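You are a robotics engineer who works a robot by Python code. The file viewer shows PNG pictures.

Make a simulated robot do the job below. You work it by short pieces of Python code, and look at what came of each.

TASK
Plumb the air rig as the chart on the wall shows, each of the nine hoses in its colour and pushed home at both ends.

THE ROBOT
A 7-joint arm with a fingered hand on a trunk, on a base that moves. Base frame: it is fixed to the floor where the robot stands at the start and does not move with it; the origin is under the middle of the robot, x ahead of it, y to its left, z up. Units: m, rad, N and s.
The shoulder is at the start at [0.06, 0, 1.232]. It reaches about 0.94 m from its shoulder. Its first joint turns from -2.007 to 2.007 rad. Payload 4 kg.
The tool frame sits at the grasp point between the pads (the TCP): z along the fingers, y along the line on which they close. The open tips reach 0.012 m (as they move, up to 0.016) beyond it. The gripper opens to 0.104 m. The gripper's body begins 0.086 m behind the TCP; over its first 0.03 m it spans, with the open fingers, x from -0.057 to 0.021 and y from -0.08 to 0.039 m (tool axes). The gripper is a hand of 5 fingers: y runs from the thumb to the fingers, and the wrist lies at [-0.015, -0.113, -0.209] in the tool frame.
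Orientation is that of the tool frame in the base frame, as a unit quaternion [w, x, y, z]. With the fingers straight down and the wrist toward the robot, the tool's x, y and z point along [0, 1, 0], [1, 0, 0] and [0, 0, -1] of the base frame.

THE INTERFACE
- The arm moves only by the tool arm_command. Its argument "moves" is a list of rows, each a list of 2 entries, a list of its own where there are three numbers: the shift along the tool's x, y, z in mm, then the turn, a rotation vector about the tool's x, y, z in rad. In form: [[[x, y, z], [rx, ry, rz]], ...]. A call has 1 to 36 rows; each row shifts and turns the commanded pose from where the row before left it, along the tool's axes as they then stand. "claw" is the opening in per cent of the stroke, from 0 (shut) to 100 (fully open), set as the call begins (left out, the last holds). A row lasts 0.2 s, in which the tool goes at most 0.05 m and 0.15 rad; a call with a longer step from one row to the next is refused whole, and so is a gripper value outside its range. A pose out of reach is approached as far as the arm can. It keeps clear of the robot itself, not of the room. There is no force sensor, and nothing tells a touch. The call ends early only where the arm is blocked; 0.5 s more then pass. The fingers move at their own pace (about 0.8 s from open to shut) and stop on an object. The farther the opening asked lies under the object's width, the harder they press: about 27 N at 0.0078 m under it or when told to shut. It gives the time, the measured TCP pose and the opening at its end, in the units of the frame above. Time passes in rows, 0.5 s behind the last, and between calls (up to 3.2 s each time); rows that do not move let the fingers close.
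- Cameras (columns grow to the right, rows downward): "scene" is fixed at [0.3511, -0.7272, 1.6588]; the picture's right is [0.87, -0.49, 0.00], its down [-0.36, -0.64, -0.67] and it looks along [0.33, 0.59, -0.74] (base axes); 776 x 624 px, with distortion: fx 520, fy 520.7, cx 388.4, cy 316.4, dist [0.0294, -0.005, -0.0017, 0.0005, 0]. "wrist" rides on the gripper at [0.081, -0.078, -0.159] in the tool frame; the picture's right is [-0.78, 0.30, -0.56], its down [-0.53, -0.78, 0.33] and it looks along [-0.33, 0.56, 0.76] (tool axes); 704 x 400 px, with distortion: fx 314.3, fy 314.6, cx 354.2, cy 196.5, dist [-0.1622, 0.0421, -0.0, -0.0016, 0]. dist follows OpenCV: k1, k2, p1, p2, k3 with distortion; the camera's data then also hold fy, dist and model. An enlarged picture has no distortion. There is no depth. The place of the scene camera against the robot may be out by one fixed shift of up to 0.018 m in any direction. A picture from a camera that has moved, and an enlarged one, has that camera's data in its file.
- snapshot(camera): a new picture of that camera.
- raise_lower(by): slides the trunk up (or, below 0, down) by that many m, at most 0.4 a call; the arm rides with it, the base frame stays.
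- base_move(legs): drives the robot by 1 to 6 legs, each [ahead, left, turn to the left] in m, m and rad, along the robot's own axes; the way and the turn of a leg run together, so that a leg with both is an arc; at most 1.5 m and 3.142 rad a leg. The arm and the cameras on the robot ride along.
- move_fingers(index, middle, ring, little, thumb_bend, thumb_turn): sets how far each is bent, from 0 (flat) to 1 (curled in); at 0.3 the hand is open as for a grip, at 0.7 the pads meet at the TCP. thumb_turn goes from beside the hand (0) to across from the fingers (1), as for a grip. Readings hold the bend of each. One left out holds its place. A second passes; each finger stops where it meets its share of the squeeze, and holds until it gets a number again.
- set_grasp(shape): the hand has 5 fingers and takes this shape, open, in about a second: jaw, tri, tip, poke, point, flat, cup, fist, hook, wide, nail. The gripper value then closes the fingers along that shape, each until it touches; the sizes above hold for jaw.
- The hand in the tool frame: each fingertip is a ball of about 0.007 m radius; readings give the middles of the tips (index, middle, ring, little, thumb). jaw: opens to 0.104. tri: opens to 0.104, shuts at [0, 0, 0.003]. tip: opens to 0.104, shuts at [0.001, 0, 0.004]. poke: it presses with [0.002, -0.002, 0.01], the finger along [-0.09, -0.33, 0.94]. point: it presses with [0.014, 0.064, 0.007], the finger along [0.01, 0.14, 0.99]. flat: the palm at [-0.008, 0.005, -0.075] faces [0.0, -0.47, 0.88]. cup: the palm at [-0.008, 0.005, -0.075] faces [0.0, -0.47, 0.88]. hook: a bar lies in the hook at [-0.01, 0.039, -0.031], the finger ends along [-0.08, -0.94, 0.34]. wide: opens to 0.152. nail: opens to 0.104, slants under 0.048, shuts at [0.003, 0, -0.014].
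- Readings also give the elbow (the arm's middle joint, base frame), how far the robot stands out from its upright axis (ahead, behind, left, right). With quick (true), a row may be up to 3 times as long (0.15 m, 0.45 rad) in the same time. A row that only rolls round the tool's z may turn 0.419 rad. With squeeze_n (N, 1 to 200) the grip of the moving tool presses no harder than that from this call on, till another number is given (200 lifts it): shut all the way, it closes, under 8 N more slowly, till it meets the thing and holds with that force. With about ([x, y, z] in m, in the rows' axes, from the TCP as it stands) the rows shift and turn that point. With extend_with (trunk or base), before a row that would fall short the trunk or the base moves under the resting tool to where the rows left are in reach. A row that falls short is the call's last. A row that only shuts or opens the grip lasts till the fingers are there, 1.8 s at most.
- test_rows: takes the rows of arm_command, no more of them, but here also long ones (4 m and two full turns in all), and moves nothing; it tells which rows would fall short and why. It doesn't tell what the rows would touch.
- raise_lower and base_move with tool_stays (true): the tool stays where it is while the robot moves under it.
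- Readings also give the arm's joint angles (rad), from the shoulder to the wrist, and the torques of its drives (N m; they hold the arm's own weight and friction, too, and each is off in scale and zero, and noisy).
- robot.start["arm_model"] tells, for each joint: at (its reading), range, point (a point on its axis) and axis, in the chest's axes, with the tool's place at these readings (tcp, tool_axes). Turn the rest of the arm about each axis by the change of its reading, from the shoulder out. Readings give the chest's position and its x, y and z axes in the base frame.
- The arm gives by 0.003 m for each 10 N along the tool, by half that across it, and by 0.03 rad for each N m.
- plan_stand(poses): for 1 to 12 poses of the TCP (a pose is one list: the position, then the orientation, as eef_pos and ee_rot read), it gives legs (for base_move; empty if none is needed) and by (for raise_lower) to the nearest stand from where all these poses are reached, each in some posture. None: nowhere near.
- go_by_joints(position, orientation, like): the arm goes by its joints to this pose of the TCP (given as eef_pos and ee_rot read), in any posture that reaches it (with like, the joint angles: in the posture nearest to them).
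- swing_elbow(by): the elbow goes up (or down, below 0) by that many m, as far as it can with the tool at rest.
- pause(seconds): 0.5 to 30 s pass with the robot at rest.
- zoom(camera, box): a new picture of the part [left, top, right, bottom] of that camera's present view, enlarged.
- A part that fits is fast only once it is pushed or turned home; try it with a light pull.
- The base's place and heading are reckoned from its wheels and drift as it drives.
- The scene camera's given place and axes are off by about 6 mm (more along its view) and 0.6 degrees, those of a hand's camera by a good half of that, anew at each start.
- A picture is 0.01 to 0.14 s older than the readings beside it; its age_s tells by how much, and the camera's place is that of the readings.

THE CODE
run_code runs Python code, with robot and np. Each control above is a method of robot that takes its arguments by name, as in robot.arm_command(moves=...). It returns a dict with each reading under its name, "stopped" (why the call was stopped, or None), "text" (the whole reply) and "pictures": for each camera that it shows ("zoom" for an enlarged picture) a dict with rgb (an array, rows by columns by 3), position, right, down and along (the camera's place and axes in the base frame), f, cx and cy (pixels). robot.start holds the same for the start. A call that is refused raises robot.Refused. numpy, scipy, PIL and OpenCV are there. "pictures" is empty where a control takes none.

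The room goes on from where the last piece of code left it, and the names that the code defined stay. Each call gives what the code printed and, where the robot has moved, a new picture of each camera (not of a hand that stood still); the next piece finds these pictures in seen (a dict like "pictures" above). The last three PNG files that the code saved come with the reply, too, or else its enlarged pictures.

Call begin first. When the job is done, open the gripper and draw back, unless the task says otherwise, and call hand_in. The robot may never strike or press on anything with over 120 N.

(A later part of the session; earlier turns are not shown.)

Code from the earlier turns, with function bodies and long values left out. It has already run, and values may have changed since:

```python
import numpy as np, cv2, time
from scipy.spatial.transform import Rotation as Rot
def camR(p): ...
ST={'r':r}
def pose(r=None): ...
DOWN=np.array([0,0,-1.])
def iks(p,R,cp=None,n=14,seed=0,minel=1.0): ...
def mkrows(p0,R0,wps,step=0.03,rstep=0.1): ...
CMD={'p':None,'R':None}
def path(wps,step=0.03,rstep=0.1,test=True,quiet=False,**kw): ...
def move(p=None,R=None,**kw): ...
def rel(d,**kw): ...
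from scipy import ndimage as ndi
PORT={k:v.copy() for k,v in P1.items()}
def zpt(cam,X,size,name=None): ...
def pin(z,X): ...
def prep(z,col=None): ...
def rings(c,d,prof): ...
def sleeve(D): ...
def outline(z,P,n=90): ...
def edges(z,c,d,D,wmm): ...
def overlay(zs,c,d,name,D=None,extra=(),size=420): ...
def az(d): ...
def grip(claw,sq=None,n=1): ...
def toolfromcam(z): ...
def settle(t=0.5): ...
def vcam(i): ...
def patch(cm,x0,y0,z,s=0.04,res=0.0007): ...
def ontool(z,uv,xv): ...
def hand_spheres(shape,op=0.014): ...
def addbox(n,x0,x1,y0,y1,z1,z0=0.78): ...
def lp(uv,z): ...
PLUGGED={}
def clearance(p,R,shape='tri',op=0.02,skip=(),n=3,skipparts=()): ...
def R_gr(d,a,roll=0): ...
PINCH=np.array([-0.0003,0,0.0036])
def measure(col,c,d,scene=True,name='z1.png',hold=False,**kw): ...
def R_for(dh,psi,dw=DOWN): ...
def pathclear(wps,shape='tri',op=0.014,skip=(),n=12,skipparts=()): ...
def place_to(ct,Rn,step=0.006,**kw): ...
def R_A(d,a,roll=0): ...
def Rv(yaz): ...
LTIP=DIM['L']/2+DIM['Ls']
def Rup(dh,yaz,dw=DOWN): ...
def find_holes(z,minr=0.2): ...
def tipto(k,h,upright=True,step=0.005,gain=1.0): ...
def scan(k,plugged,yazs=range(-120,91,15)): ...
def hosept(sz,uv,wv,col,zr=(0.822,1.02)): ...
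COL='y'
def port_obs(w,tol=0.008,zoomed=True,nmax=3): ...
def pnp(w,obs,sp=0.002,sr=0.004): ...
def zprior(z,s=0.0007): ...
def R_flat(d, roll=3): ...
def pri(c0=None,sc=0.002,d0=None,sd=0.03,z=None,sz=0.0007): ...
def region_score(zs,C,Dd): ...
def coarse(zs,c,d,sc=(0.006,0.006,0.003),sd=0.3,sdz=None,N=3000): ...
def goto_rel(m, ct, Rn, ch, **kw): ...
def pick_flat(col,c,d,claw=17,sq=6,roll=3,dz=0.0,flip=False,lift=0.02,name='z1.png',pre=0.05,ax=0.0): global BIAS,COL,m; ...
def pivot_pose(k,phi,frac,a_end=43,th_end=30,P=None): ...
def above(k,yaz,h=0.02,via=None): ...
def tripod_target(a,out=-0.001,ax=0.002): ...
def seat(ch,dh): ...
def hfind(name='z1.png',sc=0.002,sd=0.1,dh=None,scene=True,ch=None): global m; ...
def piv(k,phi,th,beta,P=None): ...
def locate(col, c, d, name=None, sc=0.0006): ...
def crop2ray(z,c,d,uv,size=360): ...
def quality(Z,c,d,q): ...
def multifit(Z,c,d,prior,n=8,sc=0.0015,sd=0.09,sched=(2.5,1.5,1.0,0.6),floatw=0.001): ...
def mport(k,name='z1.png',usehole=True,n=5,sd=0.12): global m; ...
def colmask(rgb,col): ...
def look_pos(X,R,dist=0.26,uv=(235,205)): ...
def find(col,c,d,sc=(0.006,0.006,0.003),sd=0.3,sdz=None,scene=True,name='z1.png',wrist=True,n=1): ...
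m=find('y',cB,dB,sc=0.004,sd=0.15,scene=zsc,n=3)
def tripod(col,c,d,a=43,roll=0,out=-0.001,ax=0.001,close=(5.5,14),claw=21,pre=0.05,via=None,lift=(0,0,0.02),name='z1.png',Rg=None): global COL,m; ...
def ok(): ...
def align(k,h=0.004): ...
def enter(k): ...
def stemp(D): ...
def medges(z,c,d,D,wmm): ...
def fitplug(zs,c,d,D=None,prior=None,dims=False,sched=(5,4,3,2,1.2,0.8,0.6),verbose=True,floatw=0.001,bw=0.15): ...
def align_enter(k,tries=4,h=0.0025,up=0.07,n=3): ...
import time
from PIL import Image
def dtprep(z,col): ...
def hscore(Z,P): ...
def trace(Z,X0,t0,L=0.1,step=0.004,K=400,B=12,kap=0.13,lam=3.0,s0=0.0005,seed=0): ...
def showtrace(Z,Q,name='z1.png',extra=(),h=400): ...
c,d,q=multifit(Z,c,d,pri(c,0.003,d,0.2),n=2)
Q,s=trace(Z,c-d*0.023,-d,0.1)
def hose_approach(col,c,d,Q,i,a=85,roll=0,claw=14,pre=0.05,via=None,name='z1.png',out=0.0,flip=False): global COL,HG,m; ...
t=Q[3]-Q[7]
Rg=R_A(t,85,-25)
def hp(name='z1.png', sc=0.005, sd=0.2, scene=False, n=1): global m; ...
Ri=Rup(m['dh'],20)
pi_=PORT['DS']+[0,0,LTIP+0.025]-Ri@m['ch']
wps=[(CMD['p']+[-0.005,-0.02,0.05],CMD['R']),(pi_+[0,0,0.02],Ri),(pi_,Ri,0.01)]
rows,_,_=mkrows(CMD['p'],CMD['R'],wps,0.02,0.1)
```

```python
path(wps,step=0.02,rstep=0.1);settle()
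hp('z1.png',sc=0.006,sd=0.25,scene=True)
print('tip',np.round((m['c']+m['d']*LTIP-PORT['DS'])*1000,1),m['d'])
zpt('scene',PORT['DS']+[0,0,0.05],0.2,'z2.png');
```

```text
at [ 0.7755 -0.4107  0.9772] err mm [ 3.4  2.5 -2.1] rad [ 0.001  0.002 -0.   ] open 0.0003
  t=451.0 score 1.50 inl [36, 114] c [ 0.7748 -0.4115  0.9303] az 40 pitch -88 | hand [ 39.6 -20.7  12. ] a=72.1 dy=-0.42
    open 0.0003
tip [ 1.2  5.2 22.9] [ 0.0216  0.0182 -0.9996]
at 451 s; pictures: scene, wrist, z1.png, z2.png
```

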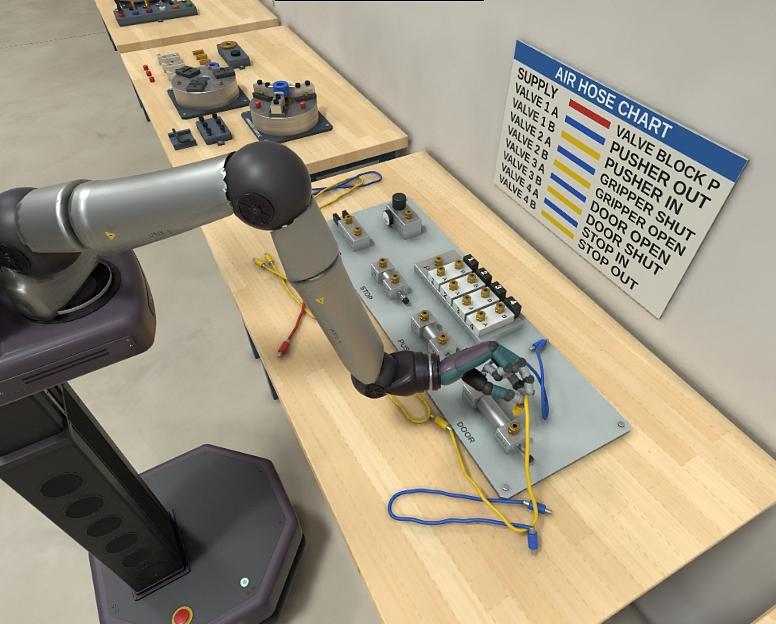

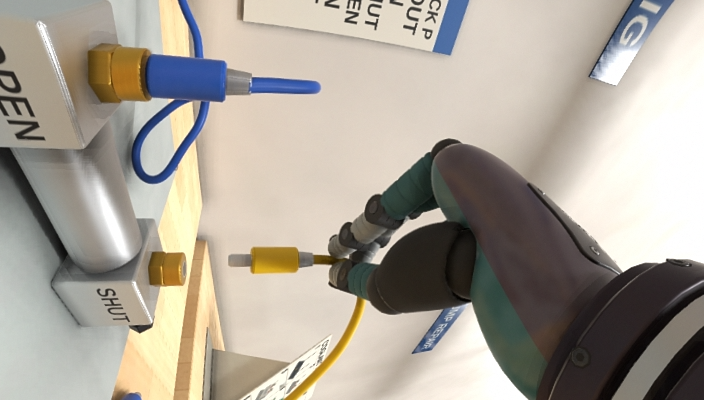

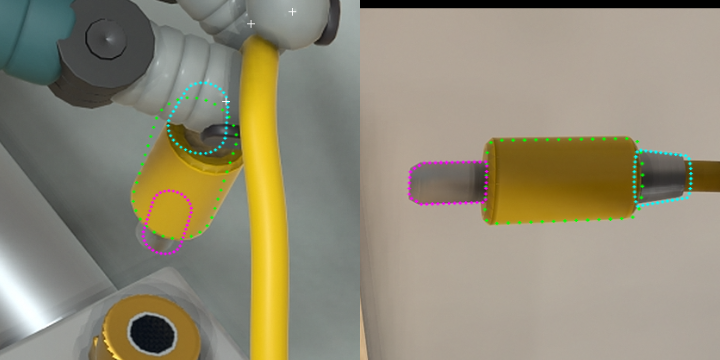

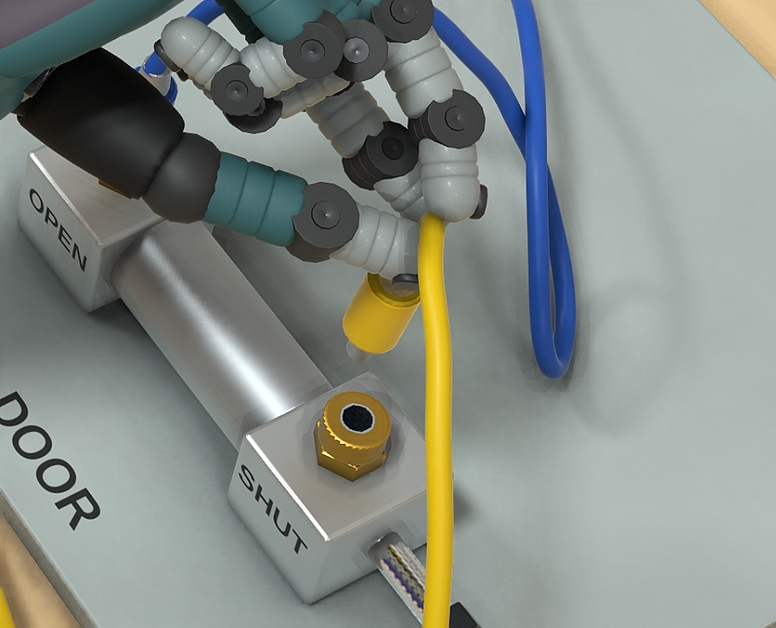

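```python
zw=prep(zpt('wrist',PORT['DS']+[0,0,0.02],0.11),'y')
im=zw['rgb'].copy()
pp,_=outline(zw,rings(PORT['DS'],np.array([0,0,1.]),[(0,0.0075),(-0.009,0.0075)]),60)
for q in pp: cv2.circle(im,(int(round(q[0]*8)),int(round(q[1]*8))),9,(255,0,255),-1,cv2.LINE_AA,3)
Image.fromarray(im).resize((1408,794),Image.BICUBIC).save('z1.png')
```

```text
at 451 s; pictures: z1.png
```

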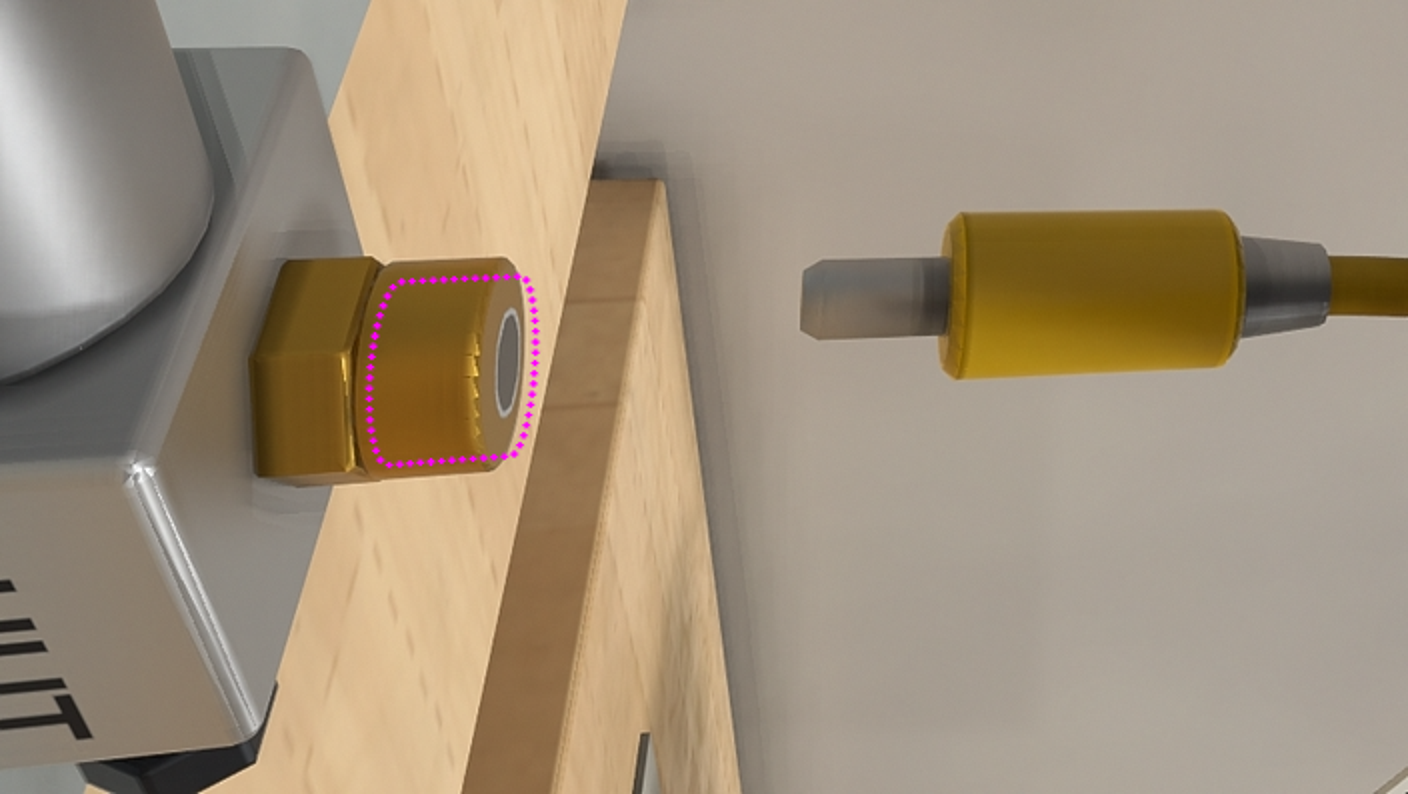

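```python
UP=np.array([0,0,1.])
PORTPROF=[(0,0.0077),(-0.001,0.0087),(-0.009,0.0087)]
def regport(z,k,rng=0.003,occl=None):
    P=PORT[k]
    if '_g' not in z: z['_g']=cv2.GaussianBlur(cv2.cvtColor(z['rgb'],cv2.COLOR_RGB2LAB).astype(np.float32)*np.array([0.6,1.5,1.5],np.float32),(0,0),1.0)
    pp,nn=outline(z,rings(P,UP,PORTPROF),80);u=pin(z,P+UP*0.01)-pin(z,P);u/=np.linalg.norm(u)
    keep=nn@u>-0.35;pp,nn=pp[keep],nn[keep];ppm=z['f']/((P-z['position'])@z['_R'][:,2])
    def sc(S):
        A=pp[None]+S[:,None]+nn[None]*1.2;B=A-nn[None]*2.4
        g=np.sqrt(sum((ndi.map_coordinates(z['_g'][...,c_],[A[...,1],A[...,0]],order=1,mode='nearest')-ndi.map_coordinates(z['_g'][...,c_],[B[...,1],B[...,0]],order=1,mode='nearest'))**2 for c_ in range(3)))
        return np.sqrt(np.minimum(g,30)).mean(1)-0.25*(np.linalg.norm(S,axis=1)/ppm/rng)**2
    g=np.arange(-rng*ppm,rng*ppm,1.0);S=np.stack(np.meshgrid(g,g),-1).reshape(-1,2);s=sc(S);b=S[s.argmax()]
    g=np.arange(-1,1.01,0.25);S=b+np.stack(np.meshgrid(g,g),-1).reshape(-1,2);s=sc(S);b=S[s.argmax()]
    sh=-z['_R']@np.r_[b/ppm,0]
    return sh,float(s.max())
def mp2(k,name='z1.png',reg=True,depth=(-0.004,0,0.004),sc=0.003,sd=0.1,c0=None,d0=None,scene=True):
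    global m
    P=PORT[k];pm,Rm=pose();c=pm+Rm@m['ch'] if c0 is None else np.array(c0);d=Rm@m['dh'] if d0 is None else np.array(d0);mid=(c+P)/2
    sz=max(0.11,np.linalg.norm(c-P)+0.06)
    zw=prep(zpt('wrist',mid,sz),COL);zs=prep(zpt('scene',mid,0.12),COL);sh=np.zeros(3);rs_=0
    if reg:
        sh,rs_=regport(zw,k)
        if rs_>2.3: zw['position']=zw['position']+sh;zw['exact']=True
    cp,dp=c.copy(),d.copy()
    c1,d1,s=coarse([zw],c,d,sc,sd,N=1200)
    c1,d1,q=fitplug([zw],c1,d1,sched=(1.5,0.8),bw=0.2,verbose=False,prior=pri(cp,sc*1.5,dp,sd))
    v=c1-zw['position'];v/=np.linalg.norm(v);best=None;Z=[zs,zw] if scene else [zw]
    for o in depth:
        c2,d2,q=fitplug(Z,c1+v*o,d1,sched=(2.5,1.5,0.9,0.6),bw=0.2,verbose=False,prior=pri(cp,sc*2,dp,sd))
        s2=quality(Z,c2,d2,q)
        if best is None or s2>best[0]: best=(s2,c2,d2,q,zw['position'].copy())
    _,c,d,q,zw['position']=best
    pt,Rt=toolfromcam(zw);ch=Rt.T@(c-pt);dh=Rt.T@d;tip=c+d*LTIP
    m=dict(c=c,d=d,ch=ch,dh=dh,pt=pt,Rt=Rt,q=q,Z=Z,tip=tip,err=(tip-P)*1000,v=v)
    print('  t=%.1f inl'%ST['r']['t'],q,'reg %.1f'%rs_,np.round(sh*1000,1),'hand',np.round(ch*1000,1),'TIP',np.round(m['err'],1),'tilt',np.round(np.degrees(d[:2]),1),'open',ST['r']['opening'])
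    if name: overlay(Z,c,d,name,extra=[P,tip],size=360)
    return m
t=time.time();mp2('DS');print(time.time()-t)
```

```text
t=451.0 inl [49, 119] reg 4.9 [-0.4 -0.   0.8] hand [ 39.9 -20.7  12.8] TIP [ 0.   6.2 23.4] tilt [-2.4  5.4] open 0.0003
3.8893539905548096
at 451 s; pictures: z1.png
```

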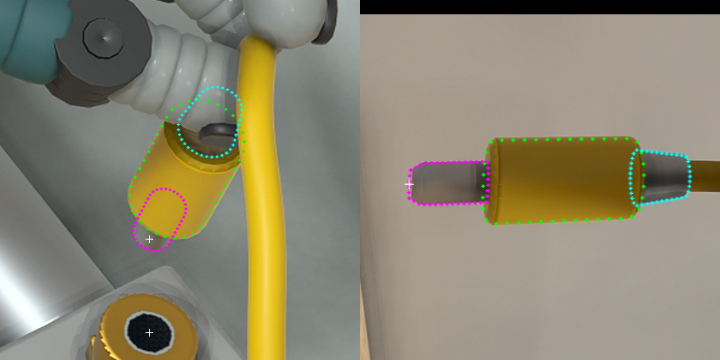

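```python
zs=m['Z'][0];uv=pin(zs,m['c']).astype(int);s=130
cr=zs['rgb'][uv[1]-s:uv[1]+s+60,uv[0]-s:uv[0]+s];mk=zs['_m'][uv[1]-s:uv[1]+s+60,uv[0]-s:uv[0]+s]
Image.fromarray(np.hstack([cr,np.repeat(((mk>0)*255).astype(np.uint8)[...,None],3,2)])).resize((1040,640)).save('z1.png')
for X in [m['c']+m['d']*0.005,PORT['DS']+[0.0065,0,0],PORT['DS']+[-0.007,-0.005,-0.005]]:
    u=pin(zs,X).astype(int);px=zs['rgb'][u[1]-2:u[1]+3,u[0]-2:u[0]+3].reshape(-1,3).mean(0);print(px,px[1]/px[0],(px[1]-px[2])/px[1])
```

```text
[193.24 156.64  31.96] 0.8105982198302628 0.7959652706843717
[147.08 110.64  39.56] 0.7522436769105248 0.6424439624005784
[124.08  94.36  35.08] 0.7604771115409413 0.6282323018228063
at 451 s; pictures: z1.png
```

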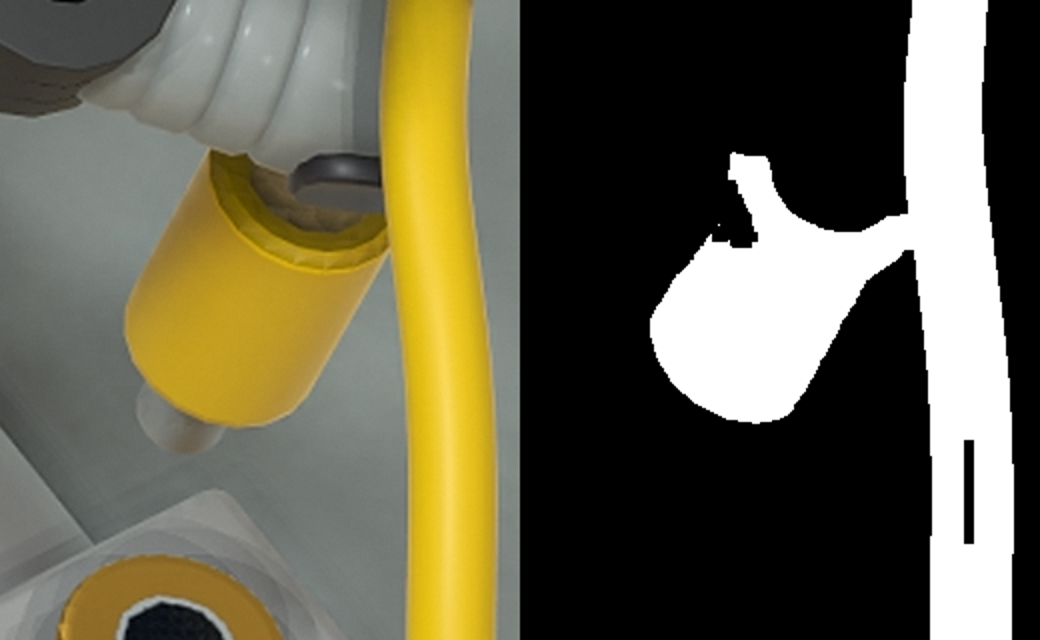

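```python
edges_old=edges
def prep(z,col=None):
    z['_R']=camR(z)
    if col:
        z['_m']=colmask(z['rgb'],col);lab=cv2.cvtColor(z['rgb'].astype(np.float32)/255,cv2.COLOR_RGB2LAB)
        z['_F']=cv2.GaussianBlur({'y':lab[...,2],'b':-lab[...,2],'r':lab[...,1]}[col],(0,0),0.9)
    return z
def edges(z,c,d,D,wmm):
    p,nn=outline(z,rings(c,d,sleeve(D)));ppm=z['f']/((c-z['position'])@z['_R'][:,2])/1000
    w=max(3,wmm*ppm);ts=np.arange(-w-1,w+1.5,0.5);S=p[:,None]+ts[None,:,None]*nn[:,None]
    v=ndi.map_coordinates(z['_F'],[S[...,1],S[...,0]],order=1,mode='constant',cval=np.nan)
    g=np.nan_to_num(v[:,:-4]-v[:,4:]);tt=ts[2:-2];k=(g*(1-0.3*(tt/w)**2)).argmax(1);i=np.arange(len(p))
    k=np.clip(k,1,g.shape[1]-2);g0,g1,g2=g[i,k-1],g[i,k],g[i,k+1];ok_=(g1>5)&(g1>=g0-0.3)&(g1>=g2-0.3)
    den=np.minimum(g0-2*g1+g2,-1e-6);t=tt[k]+np.clip(0.25*(g0-g2)/den,-0.5,0.5);E=p+t[:,None]*nn
    ins=np.max([ndi.map_coordinates(z['_m'],[(E-nn*ppm*f)[:,1],(E-nn*ppm*f)[:,0]],order=1,cval=-1) for f in (0.5,1.2,2.2)],0)>0
    return E[ok_&ins].reshape(-1,2),ppm
t=time.time();mp2('DS');print(time.time()-t)
```

```text
t=451.0 inl [70, 107] reg 4.8 [-0.4 -0.   0.8] hand [ 39.9 -20.6  12.9] TIP [ 0.   6.2 23.4] tilt [-2.7  5.6] open 0.0003
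3.713275194168091
at 451 s; pictures: z1.png
```

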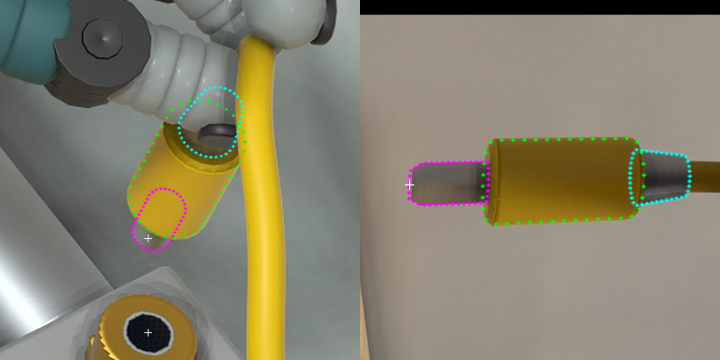

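```python
tipto('DS',0.005);mp2('DS','z1.png',depth=(0,),sc=0.002,sd=0.06)
tipto('DS',0.002,upright=np.linalg.norm(m['d'][:2])>0.03);mp2('DS','z2.png',depth=(0,),sc=0.002,sd=0.06);
```

```text
t=452.9 inl [19, 106] reg 5.1 [-0.2 -0.3 -0.2] hand [ 39.6 -20.3  13.6] TIP [-0.4 -0.4  6.8] tilt [-0.4  0.5] open 0.0003
  t=454.0 inl [29, 103] reg 5.0 [-0.   0.3  0.4] hand [ 39.8 -20.5  13.2] TIP [-1.4  0.9  2.5] tilt [-1.   0.8] open 0.0003
at 454 s; pictures: scene, wrist, z1.png, z2.png
```

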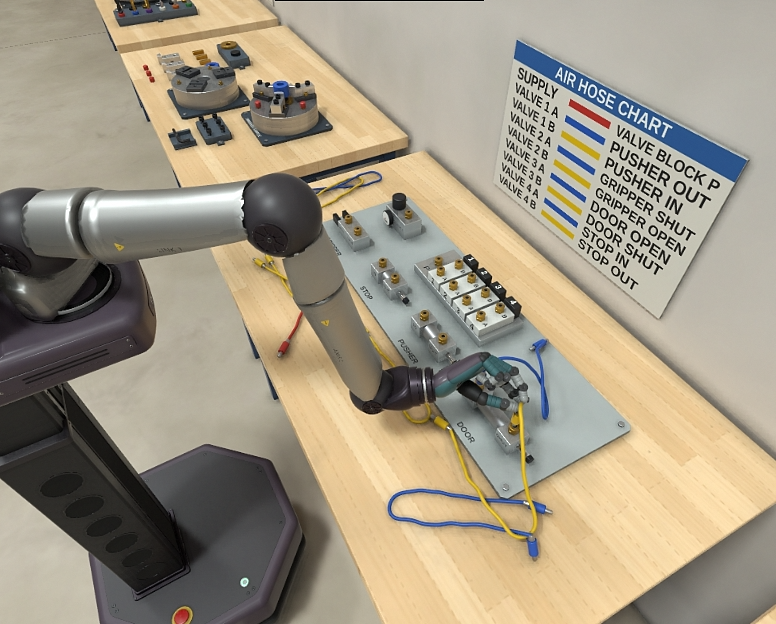

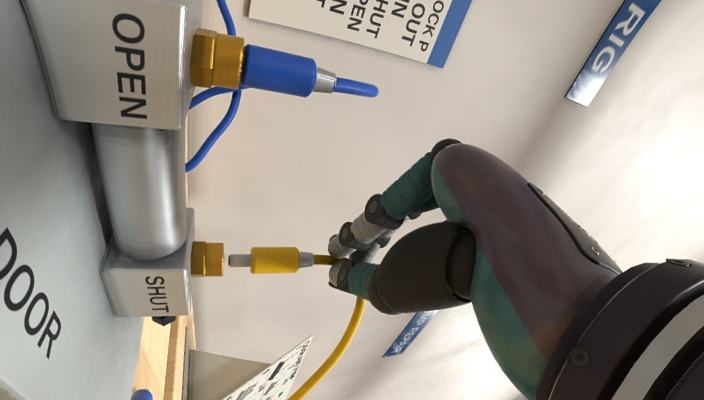

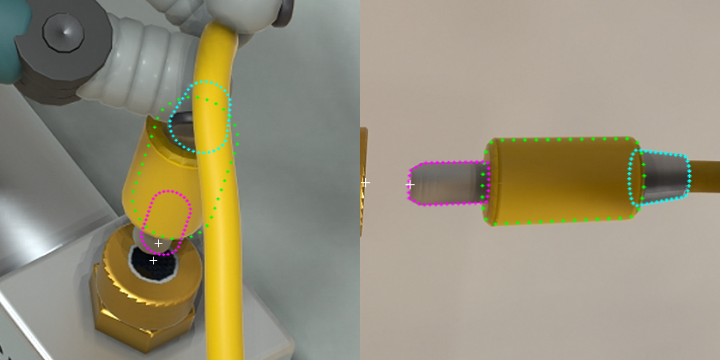

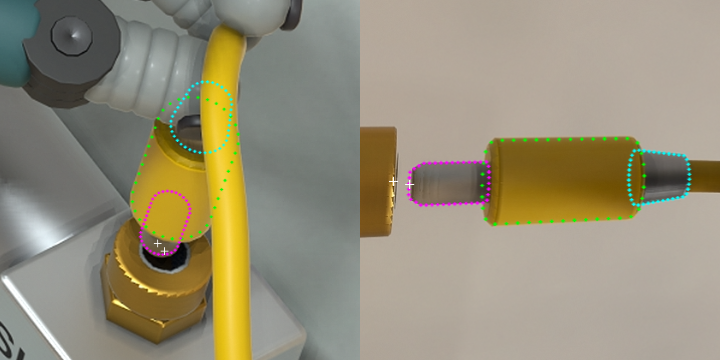

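```python
tipto('DS',0.0015,upright=False);mp2('DS','z1.png',depth=(-0.002,0,0.002),sc=0.002,sd=0.06);
```

```text
t=455.1 inl [34, 100] reg 5.2 [-0.1  0.3  0.5] hand [ 40.1 -21.   12.1] TIP [-0.6  0.3  0.9] tilt [-1.4  1.4] open 0.0003
at 455 s; pictures: scene, wrist, z1.png
```

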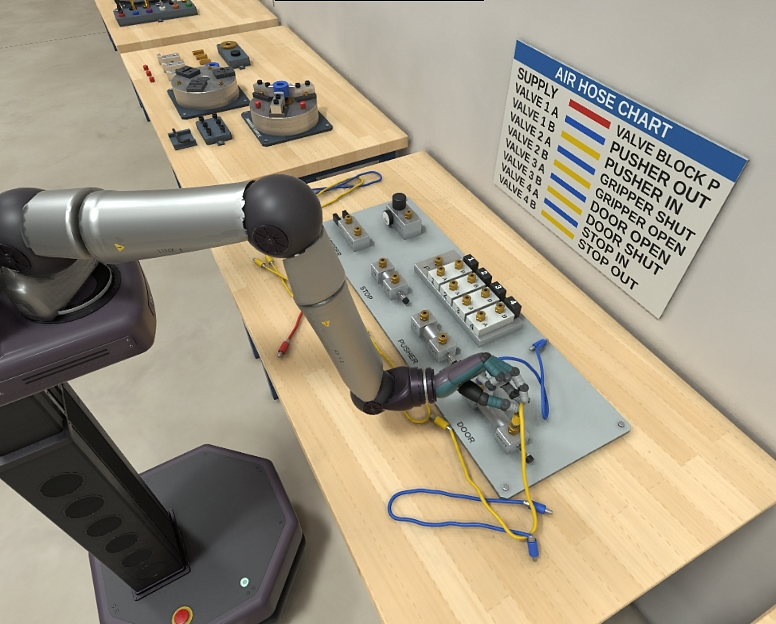

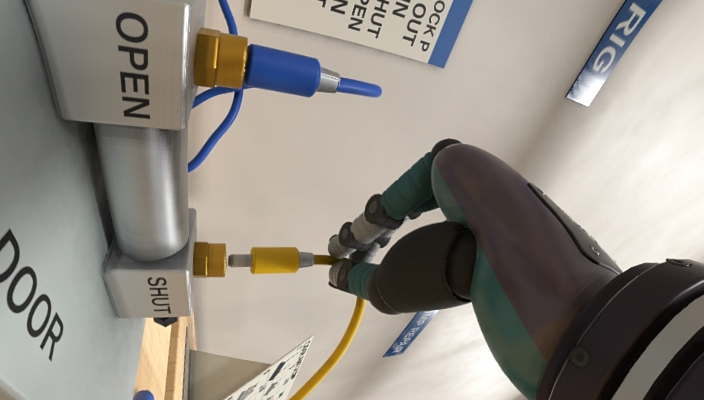

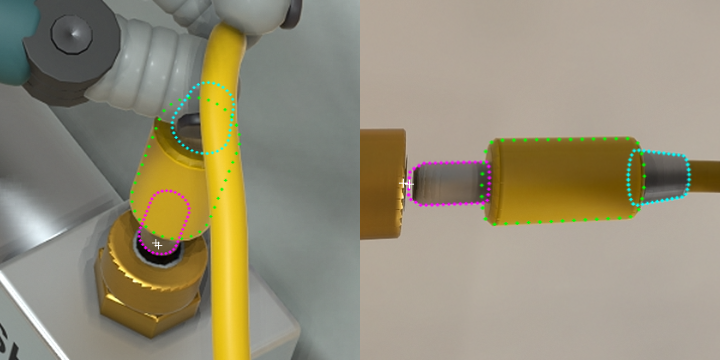

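```python
e=m['err']/1000
path([(CMD['p']+[-e[0]*0.7,-e[1]*0.7,0],None,0.003),(CMD['p']+[-e[0]*0.7,-e[1]*0.7,-0.0075],None,0.002)],test=False,quiet=True);settle()
mp2('DS','z1.png',depth=(0,),sc=0.002,sd=0.06);
```

```text
t=456.9 inl [47, 93] reg 5.1 [-0.5 -0.7 -0.1] hand [ 38.8 -20.5  12.5] TIP [-0.1  0.2 -4.3] tilt [-3.   1.3] open 0.0003
at 457 s; pictures: scene, wrist, z1.png
```

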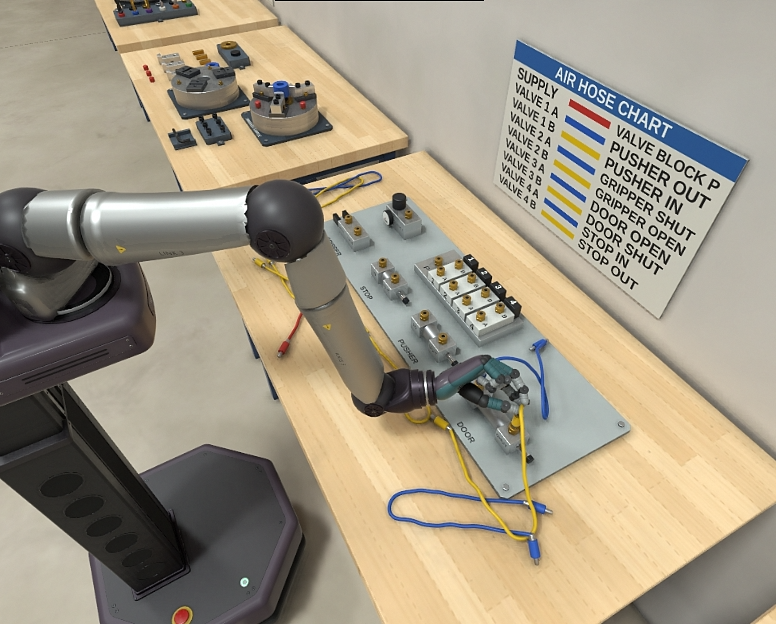

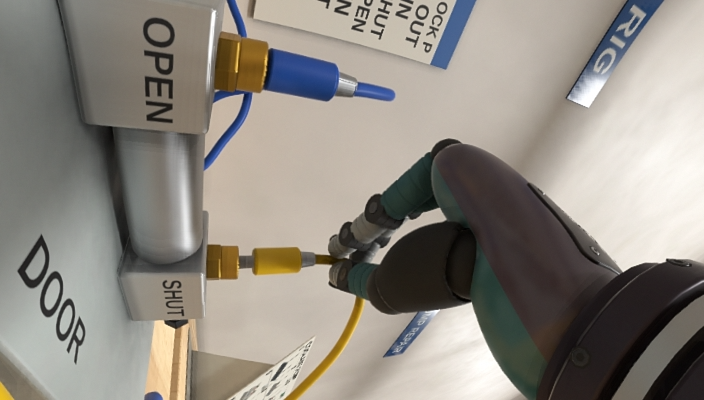

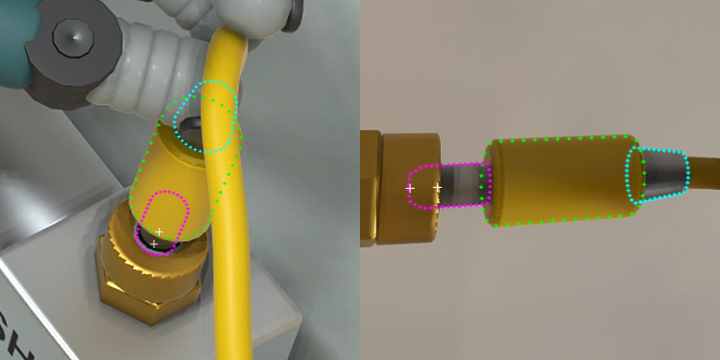

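```python
for i in range(2):
    lat=m['d'][:2]*0.03
    rel([lat[0],lat[1],-0.004],step=0.002,test=False,quiet=True,squeeze_n=20);settle()
    mp2('DS','z%d.png'%(i+1),depth=(0,),sc=0.003,sd=0.08)
print(np.round(np.array(ST['r']['fingertips'])*1000,1).tolist())
```

```text
t=458.5 inl [56, 91] reg 5.1 [0.3 0.7 0.3] hand [ 37.9 -19.1  14.1] TIP [ 0.   0.1 -6.9] tilt [-0.1  1.4] open 0.0003
at [ 0.7718 -0.4097  0.9436] err mm [2.6 2.  4.1] rad [-0.007 -0.006 -0.001] open 0.0003
  t=459.9 inl [5, 56] reg 5.2 [ 0.3 -0.4 -1.1] hand [ 35.  -17.4  19.5] TIP [ 5.6 -7.1 -5.9] tilt [ 2.8 -3.5] open 0.0003
[[7.5, 3.6, 3.6], [-8.4, 4.0, 4.1], [-24.3, -3.6, -65.3], [-37.1, -6.3, -69.6], [1.4, -10.3, 4.2]]
at 460 s; pictures: scene, wrist, z1.png, z2.png
```

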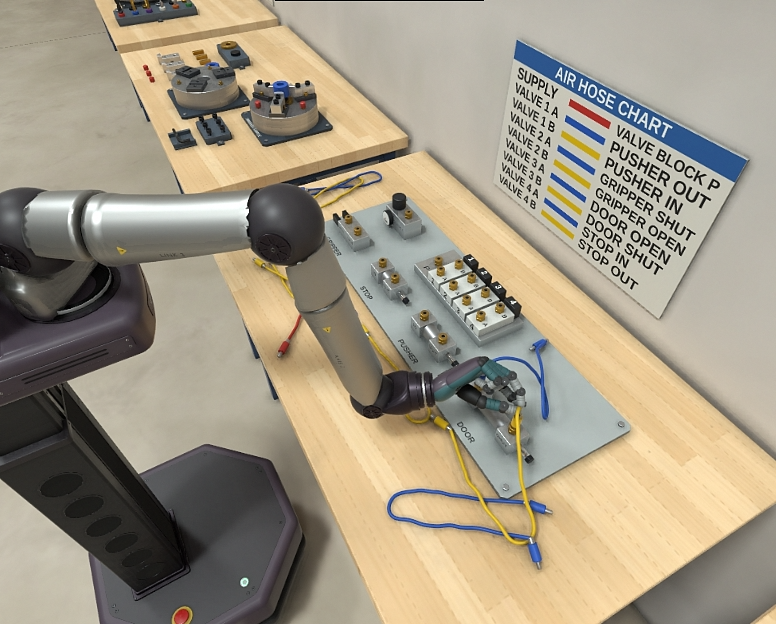

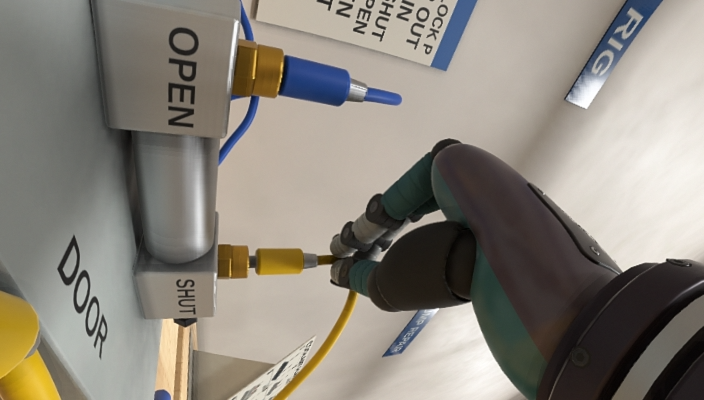

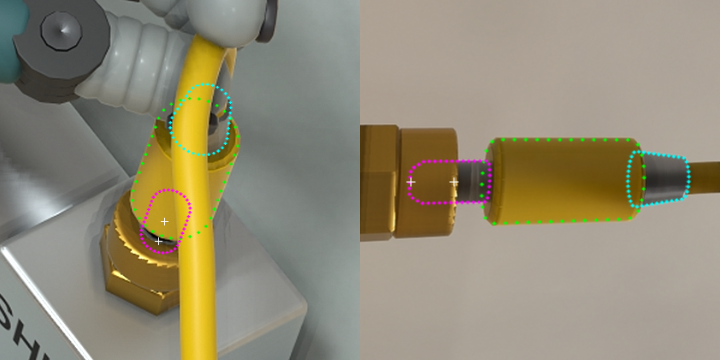

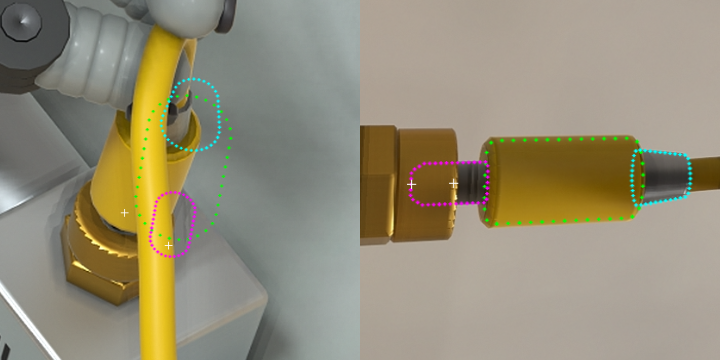

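```python
hz=CMD['R'][:,2].copy();hz[2]=0;hz/=np.linalg.norm(hz)
path([(CMD['p']+[0,0,0.004],None,0.004),(CMD['p']+[0,0,0.006]-hz*0.03,None,0.01)],claw=22,test=False,quiet=True);settle()
def inport(k,col,name='z1.png',scene=True,reg=True,depths=(0.0126,0.016,0.0195)):
    # plug that stands in port k: tip constrained to the bore's axis
    global m,COL
    COL=col;P=PORT[k];c=P+UP*0.017
    zw=prep(zpt('wrist',P+UP*0.012,0.11),col);Z=([prep(zpt('scene',P+UP*0.012,0.12),col)] if scene else [])+[zw];sh=np.zeros(3);rs_=0
    if reg:
        sh,rs_=regport(zw,k)
        if rs_>2.3: zw['position']=zw['position']+sh;zw['exact']=True
    def prior(cc,dd):
        x=cc+dd*((P[2]-0.003-cc[2])/dd[2]);return np.r_[(x-P)[:2]/0.0003,dd[:2]/0.05]
    best=None
    for h in depths:
        c2,d2,q=fitplug(Z,P+UP*h,DOWN,sched=(2.0,1.2,0.7),bw=0.2,verbose=False,prior=prior)
        if best is None or sum(q)>best[0]: best=(sum(q),c2,d2,q,zw['position'].copy())
    _,c,d,q,zw['position']=best
    pt,Rt=toolfromcam(zw);tip=c+d*LTIP
    m=dict(c=c,d=d,ch=Rt.T@(c-pt),dh=Rt.T@d,pt=pt,Rt=Rt,q=q,Z=Z,tip=tip,err=(tip-P)*1000,h=(c[2]-P[2])*1000)
    print('  t=%.1f inl'%ST['r']['t'],q,'reg %.1f'%rs_,np.round(sh*1000,1),'hand',np.round(m['ch']*1000,1),'H %.1f'%m['h'],'tilt',np.round(np.degrees(d[:2]),1),'open',ST['r']['opening'])
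    if name: overlay(Z,c,d,name,extra=[P,tip],size=360)
    return m
inport('DS','y');
for a in (45,55):
  for yaz in (-30,-15,0,15,30):
    dh=np.array([np.sin(np.radians(a)),0,np.cos(np.radians(a))]);R=Rup(dh,yaz);p=PORT['DS']+UP*0.0126-R@tripod_target(a,0,0.002)
    print(a,yaz,clearance(p,R,op=0.022,skip=('DS',),n=2))
```

```text
t=462.4 inl [63, 85] reg 5.1 [ 0.9  1.  -0.2] hand [ 33.6 -17.5  43.8] H 17.8 tilt [1.  1.7] open 0.0237
45 -30 [(17.1, 'itip', 'door'), (18.2, 'tbase', 'DOhose')]
45 -15 [(17.1, 'itip', 'door'), (21.8, 'ttip', 'door')]
45 0 [(17.1, 'itip', 'door'), (21.8, 'ttip', 'door')]
45 15 [(17.1, 'itip', 'door'), (21.3, 'imcp', 'DOhose')]
45 30 [(17.1, 'itip', 'door'), (19.3, 'imcp', 'DOhose')]
55 -30 [(4.8, 'palm2', 'DOhose'), (6.5, 'tbase', 'DOhose')]
55 -15 [(3.9, 'palm2', 'DOhose'), (9.2, 'tbase', 'DOhose')]
55 0 [(10.9, 'palm', 'DOhose'), (14.1, 'palm2', 'DOhose')]
55 15 [(12.2, 'imcp', 'DOhose'), (16.2, 'itip', 'door')]
55 30 [(12.4, 'imcp', 'DOhose'), (16.2, 'itip', 'door')]
at 462 s; pictures: scene, wrist, z1.png
```

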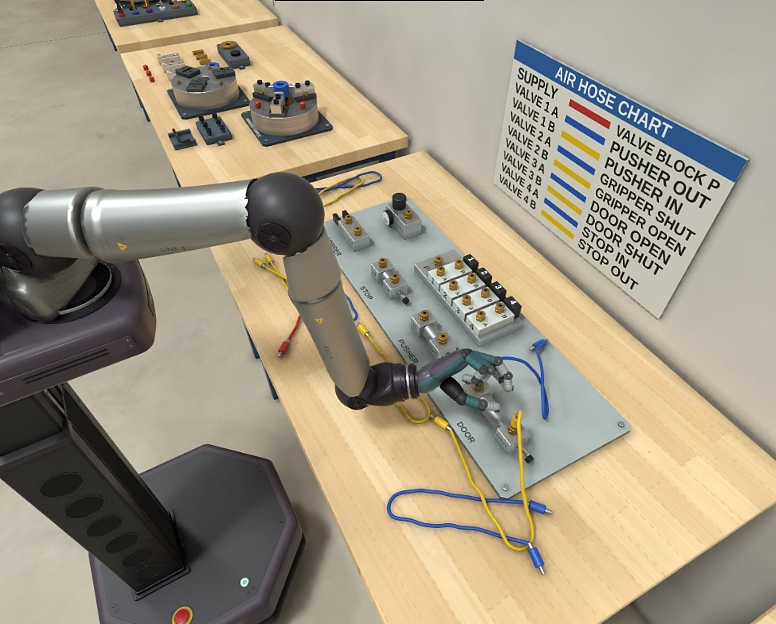

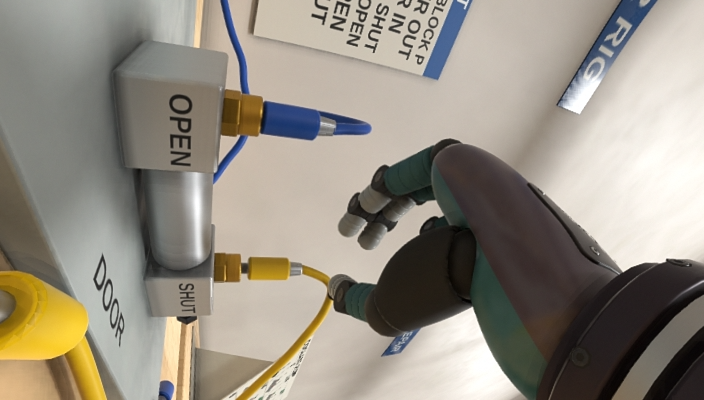

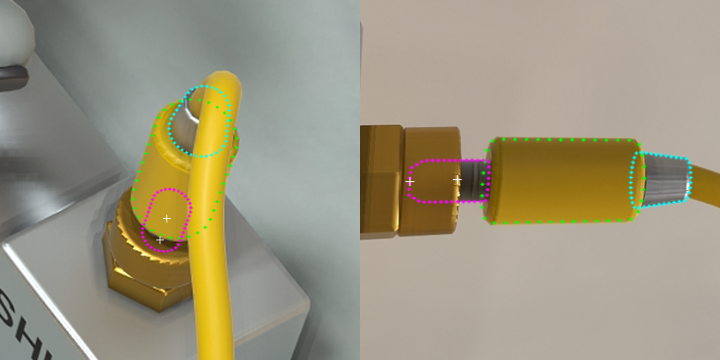

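```python
def dha(a): return np.array([np.sin(np.radians(a)),0,np.cos(np.radians(a))])
def seat_on(k,col,yaz,a=45,ax=0.003,out=0.0,claw=23,pre=0.03,via=None,h=0.018,scene=False,Rg=None):
    global SEAT
    P=PORT[k]
    if Rg is None: Rg=Rup(dha(a),yaz)
    tg=tripod_target(a,out,ax)+[0,0.001,0];pg=P+UP*h-Rg@tg;nv=Rg@np.array([-np.cos(np.radians(a)),0,np.sin(np.radians(a))])
    ap=nv*0.9+DOWN*0.45
    wps=(via or [])+[(pg-ap*pre,Rg),(pg-ap*0.016,Rg,0.012)];print(' clear',pathclear(wps+[(pg,Rg)],op=0.023,skip=(k,)))
    path(wps,claw=claw,rstep=0.14,quiet=True);settle()
    inport(k,col,None,scene=scene,depths=(h,))
    rel(m['Rt']@(m['ch']-tg),step=0.006,test=False,quiet=True);settle()
    for i in range(2):
        inport(k,col,'z1.png',scene=scene,depths=(m['h']/1000,));e=m['Rt']@(m['ch']-tg);print('   e',np.round(e*1000,1))
        if np.linalg.norm(e)<0.0009: break
        if np.linalg.norm(e)>0.006: raise RuntimeError('far off')
        rel(e,test=False,quiet=True);settle()
    SEAT=dict(ap=ap,nv=nv,p=CMD['p'].copy(),h=m['h'])
seat_on('DS','y',0,via=[(CMD['p']+[0,0,0.01],CMD['R'])])
```

```text
clear [(18.2, 'cam', 'table', 0.08), (25.9, 'imcp', 'DOhose', 0.75), (28.7, 'imcp', 'DOhose', 0.25), (23.5, 'itip', 'door', 1.0)]
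  t=465.8 inl [53] reg 4.1 [-0.5 -0.3 -0.2] hand [-4.1 -1.8 20.5] H 17.5 tilt [1.1 1.1] open 0.0236
  t=467.3 inl [76] reg 4.2 [ 0.4  0.4 -0.3] hand [2.1 1.2 5.2] H 18.0 tilt [1.4 0.5] open 0.0236
   e [0.2 0.5 0.1]
at 467 s; pictures: scene, wrist, z1.png
```

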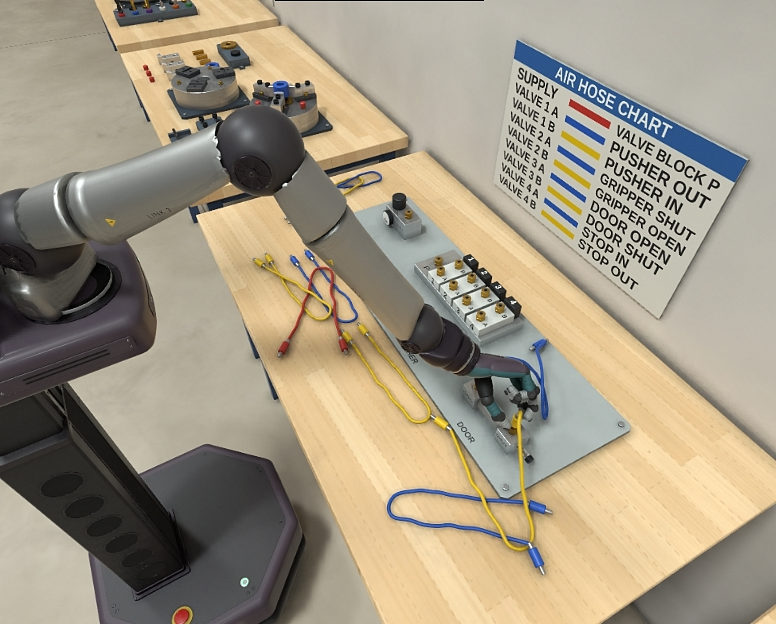

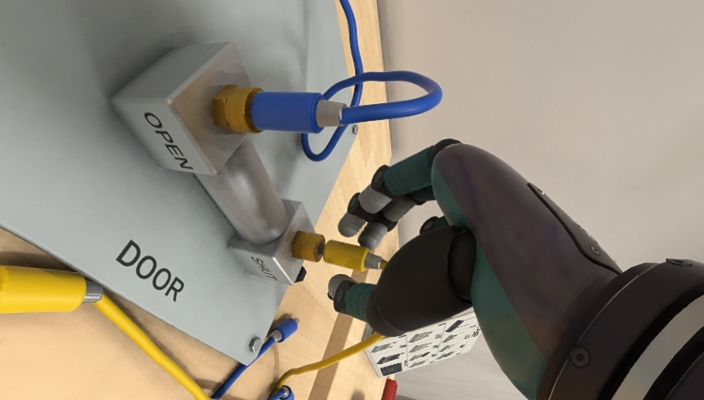

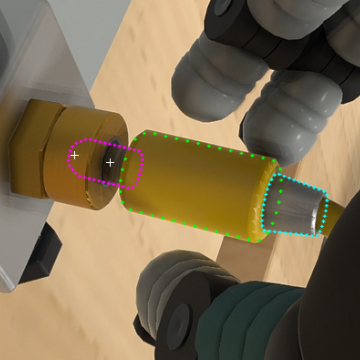

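```python
def fitin(Z,k,depths=(0.0126,0.016,0.0195),name=None):
    P=PORT[k];zw=Z[-1];sh,rs_=regport(zw,k)
    if rs_>2.3: zw['position']=zw['position']+sh;zw['exact']=True
    def prior(cc,dd):
        x=cc+dd*((P[2]-0.003-cc[2])/dd[2]);return np.r_[(x-P)[:2]/0.0003,dd[:2]/0.05]
    best=None
    for h in depths:
        c2,d2,q=fitplug(Z,P+UP*h,DOWN,sched=(2.0,1.2,0.7),bw=0.2,verbose=False,prior=prior)
        if best is None or sum(q)>best[0]: best=(sum(q),c2,d2,q)
    _,c,d,q=best;pt,Rt=toolfromcam(zw)
    print('   inl',q,'reg %.1f'%rs_,'H %.1f'%((c[2]-P[2])*1000),'hand',np.round(Rt.T@(c-pt)*1000,1),'tool z %.4f'%pt[2])
    if name: overlay(Z,c,d,name,extra=[P],size=360)
    return (c[2]-P[2])*1000
def push(k,col,over=0.008,sq=16,pull=0.003,claw=25):
    P=PORT[k];p0=CMD['p'].copy();dn=SEAT['h']/1000-0.0126
    grip(0,sq=sq)
    path([(p0+DOWN*(dn+over),None,0.003),(None,None)],test=False,quiet=True);z1=zpt('wrist',P+UP*0.012,0.11);a1=pose()[0][2]
    path([(p0+DOWN*(dn-pull),None,0.004)],test=False,quiet=True);z2=zpt('wrist',P+UP*0.012,0.11);a2=pose()[0][2]
    path([(p0+DOWN*(dn+0.001),None,0.004)],test=False,quiet=True);grip(claw);z3=zpt('wrist',P+UP*0.012,0.11)
    print('  cmd-meas z at push/pull',round((p0[2]-dn-over-a1)*1000,1),round((p0[2]-dn+pull-a2)*1000,1))
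    return [fitin([prep(z,col)],k,name='z%d.png'%(i+1)) for i,z in enumerate((z1,z2,z3))]
push('DS','y')
```

```text
at [ 0.7746 -0.4132  0.8998] err mm [4.3 0.6 6.8] rad [-0.007 -0.011  0.003] open 0.0079
  cmd-meas z at push/pull -6.8 2.4
   inl [53] reg 3.2 H 12.4 hand [ 0.6 -0.6  4.4] tool z 0.8982
   inl [46] reg 3.2 H 12.4 hand [1.7 0.9 6.9] tool z 0.9006
   inl [66] reg 3.4 H 16.7 hand [1.6 2.  3.3] tool z 0.9024
at 473 s; pictures: scene, wrist, z1.png, z2.png, z3.png
```

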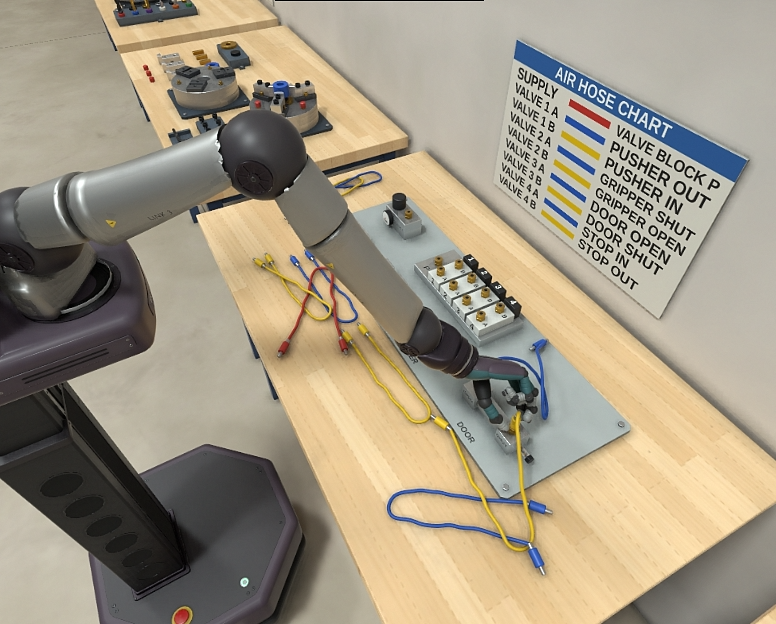

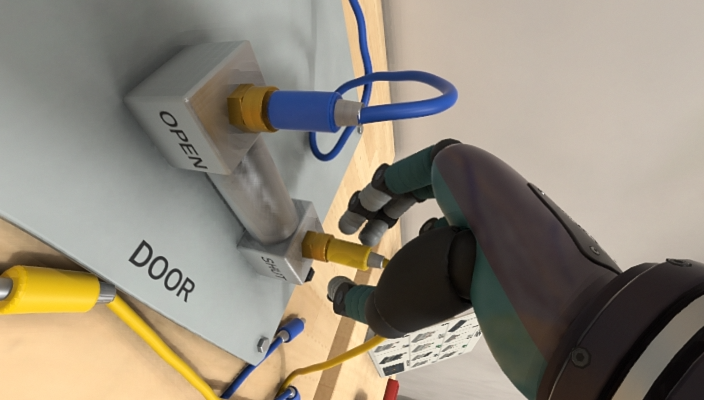

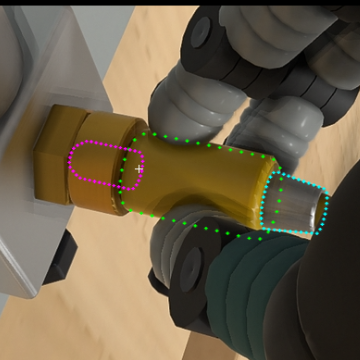

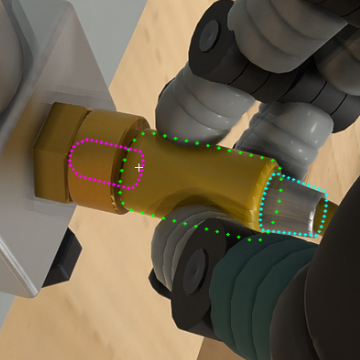

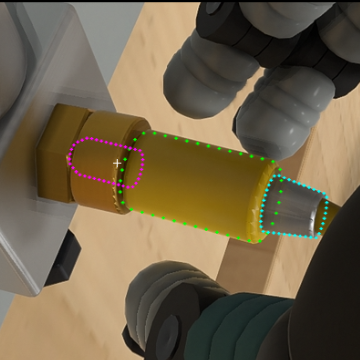

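```python
PLUGGED['DS']='y'
def retreat(dist=0.035,up=0.04):
    ap=SEAT['ap'];path([(CMD['p']-ap*dist,None,0.012),(CMD['p']-ap*dist+UP*up,None,0.02)],test=False,quiet=True)
retreat()
X=np.array([0.68,-0.35,0.828]);R=Rv(-10)
path([(np.array([0.70,-0.22,1.02]),R)],rstep=0.14);settle()
zs=zpt('scene',X,0.2,'z1.png');zpt('scene',np.array([0.64,-0.52,0.828]),0.3,'z2.png')
p=look_pos(X,R,0.25,uv=(250,200));print(p,clearance(p,R))
move(p,R);settle();zw=zpt('wrist',X,0.2,'z3.png')
```

```text
at [ 0.6992 -0.2184  1.0199] err mm [-0.8  1.6 -0.1] rad [-0.007 -0.001  0.003] open 0.0273
[ 0.6391 -0.4067  0.8969] [(63.2, 'ttip', 'table'), (63.9, 'itip', 'table'), (63.9, 'mtip', 'table')]
at [ 0.639  -0.408   0.8977] err mm [-0.1 -1.3  0.8] rad [-0.006  0.     0.   ] open 0.0273
at 479 s; pictures: scene, wrist, z1.png, z2.png, z3.png
```

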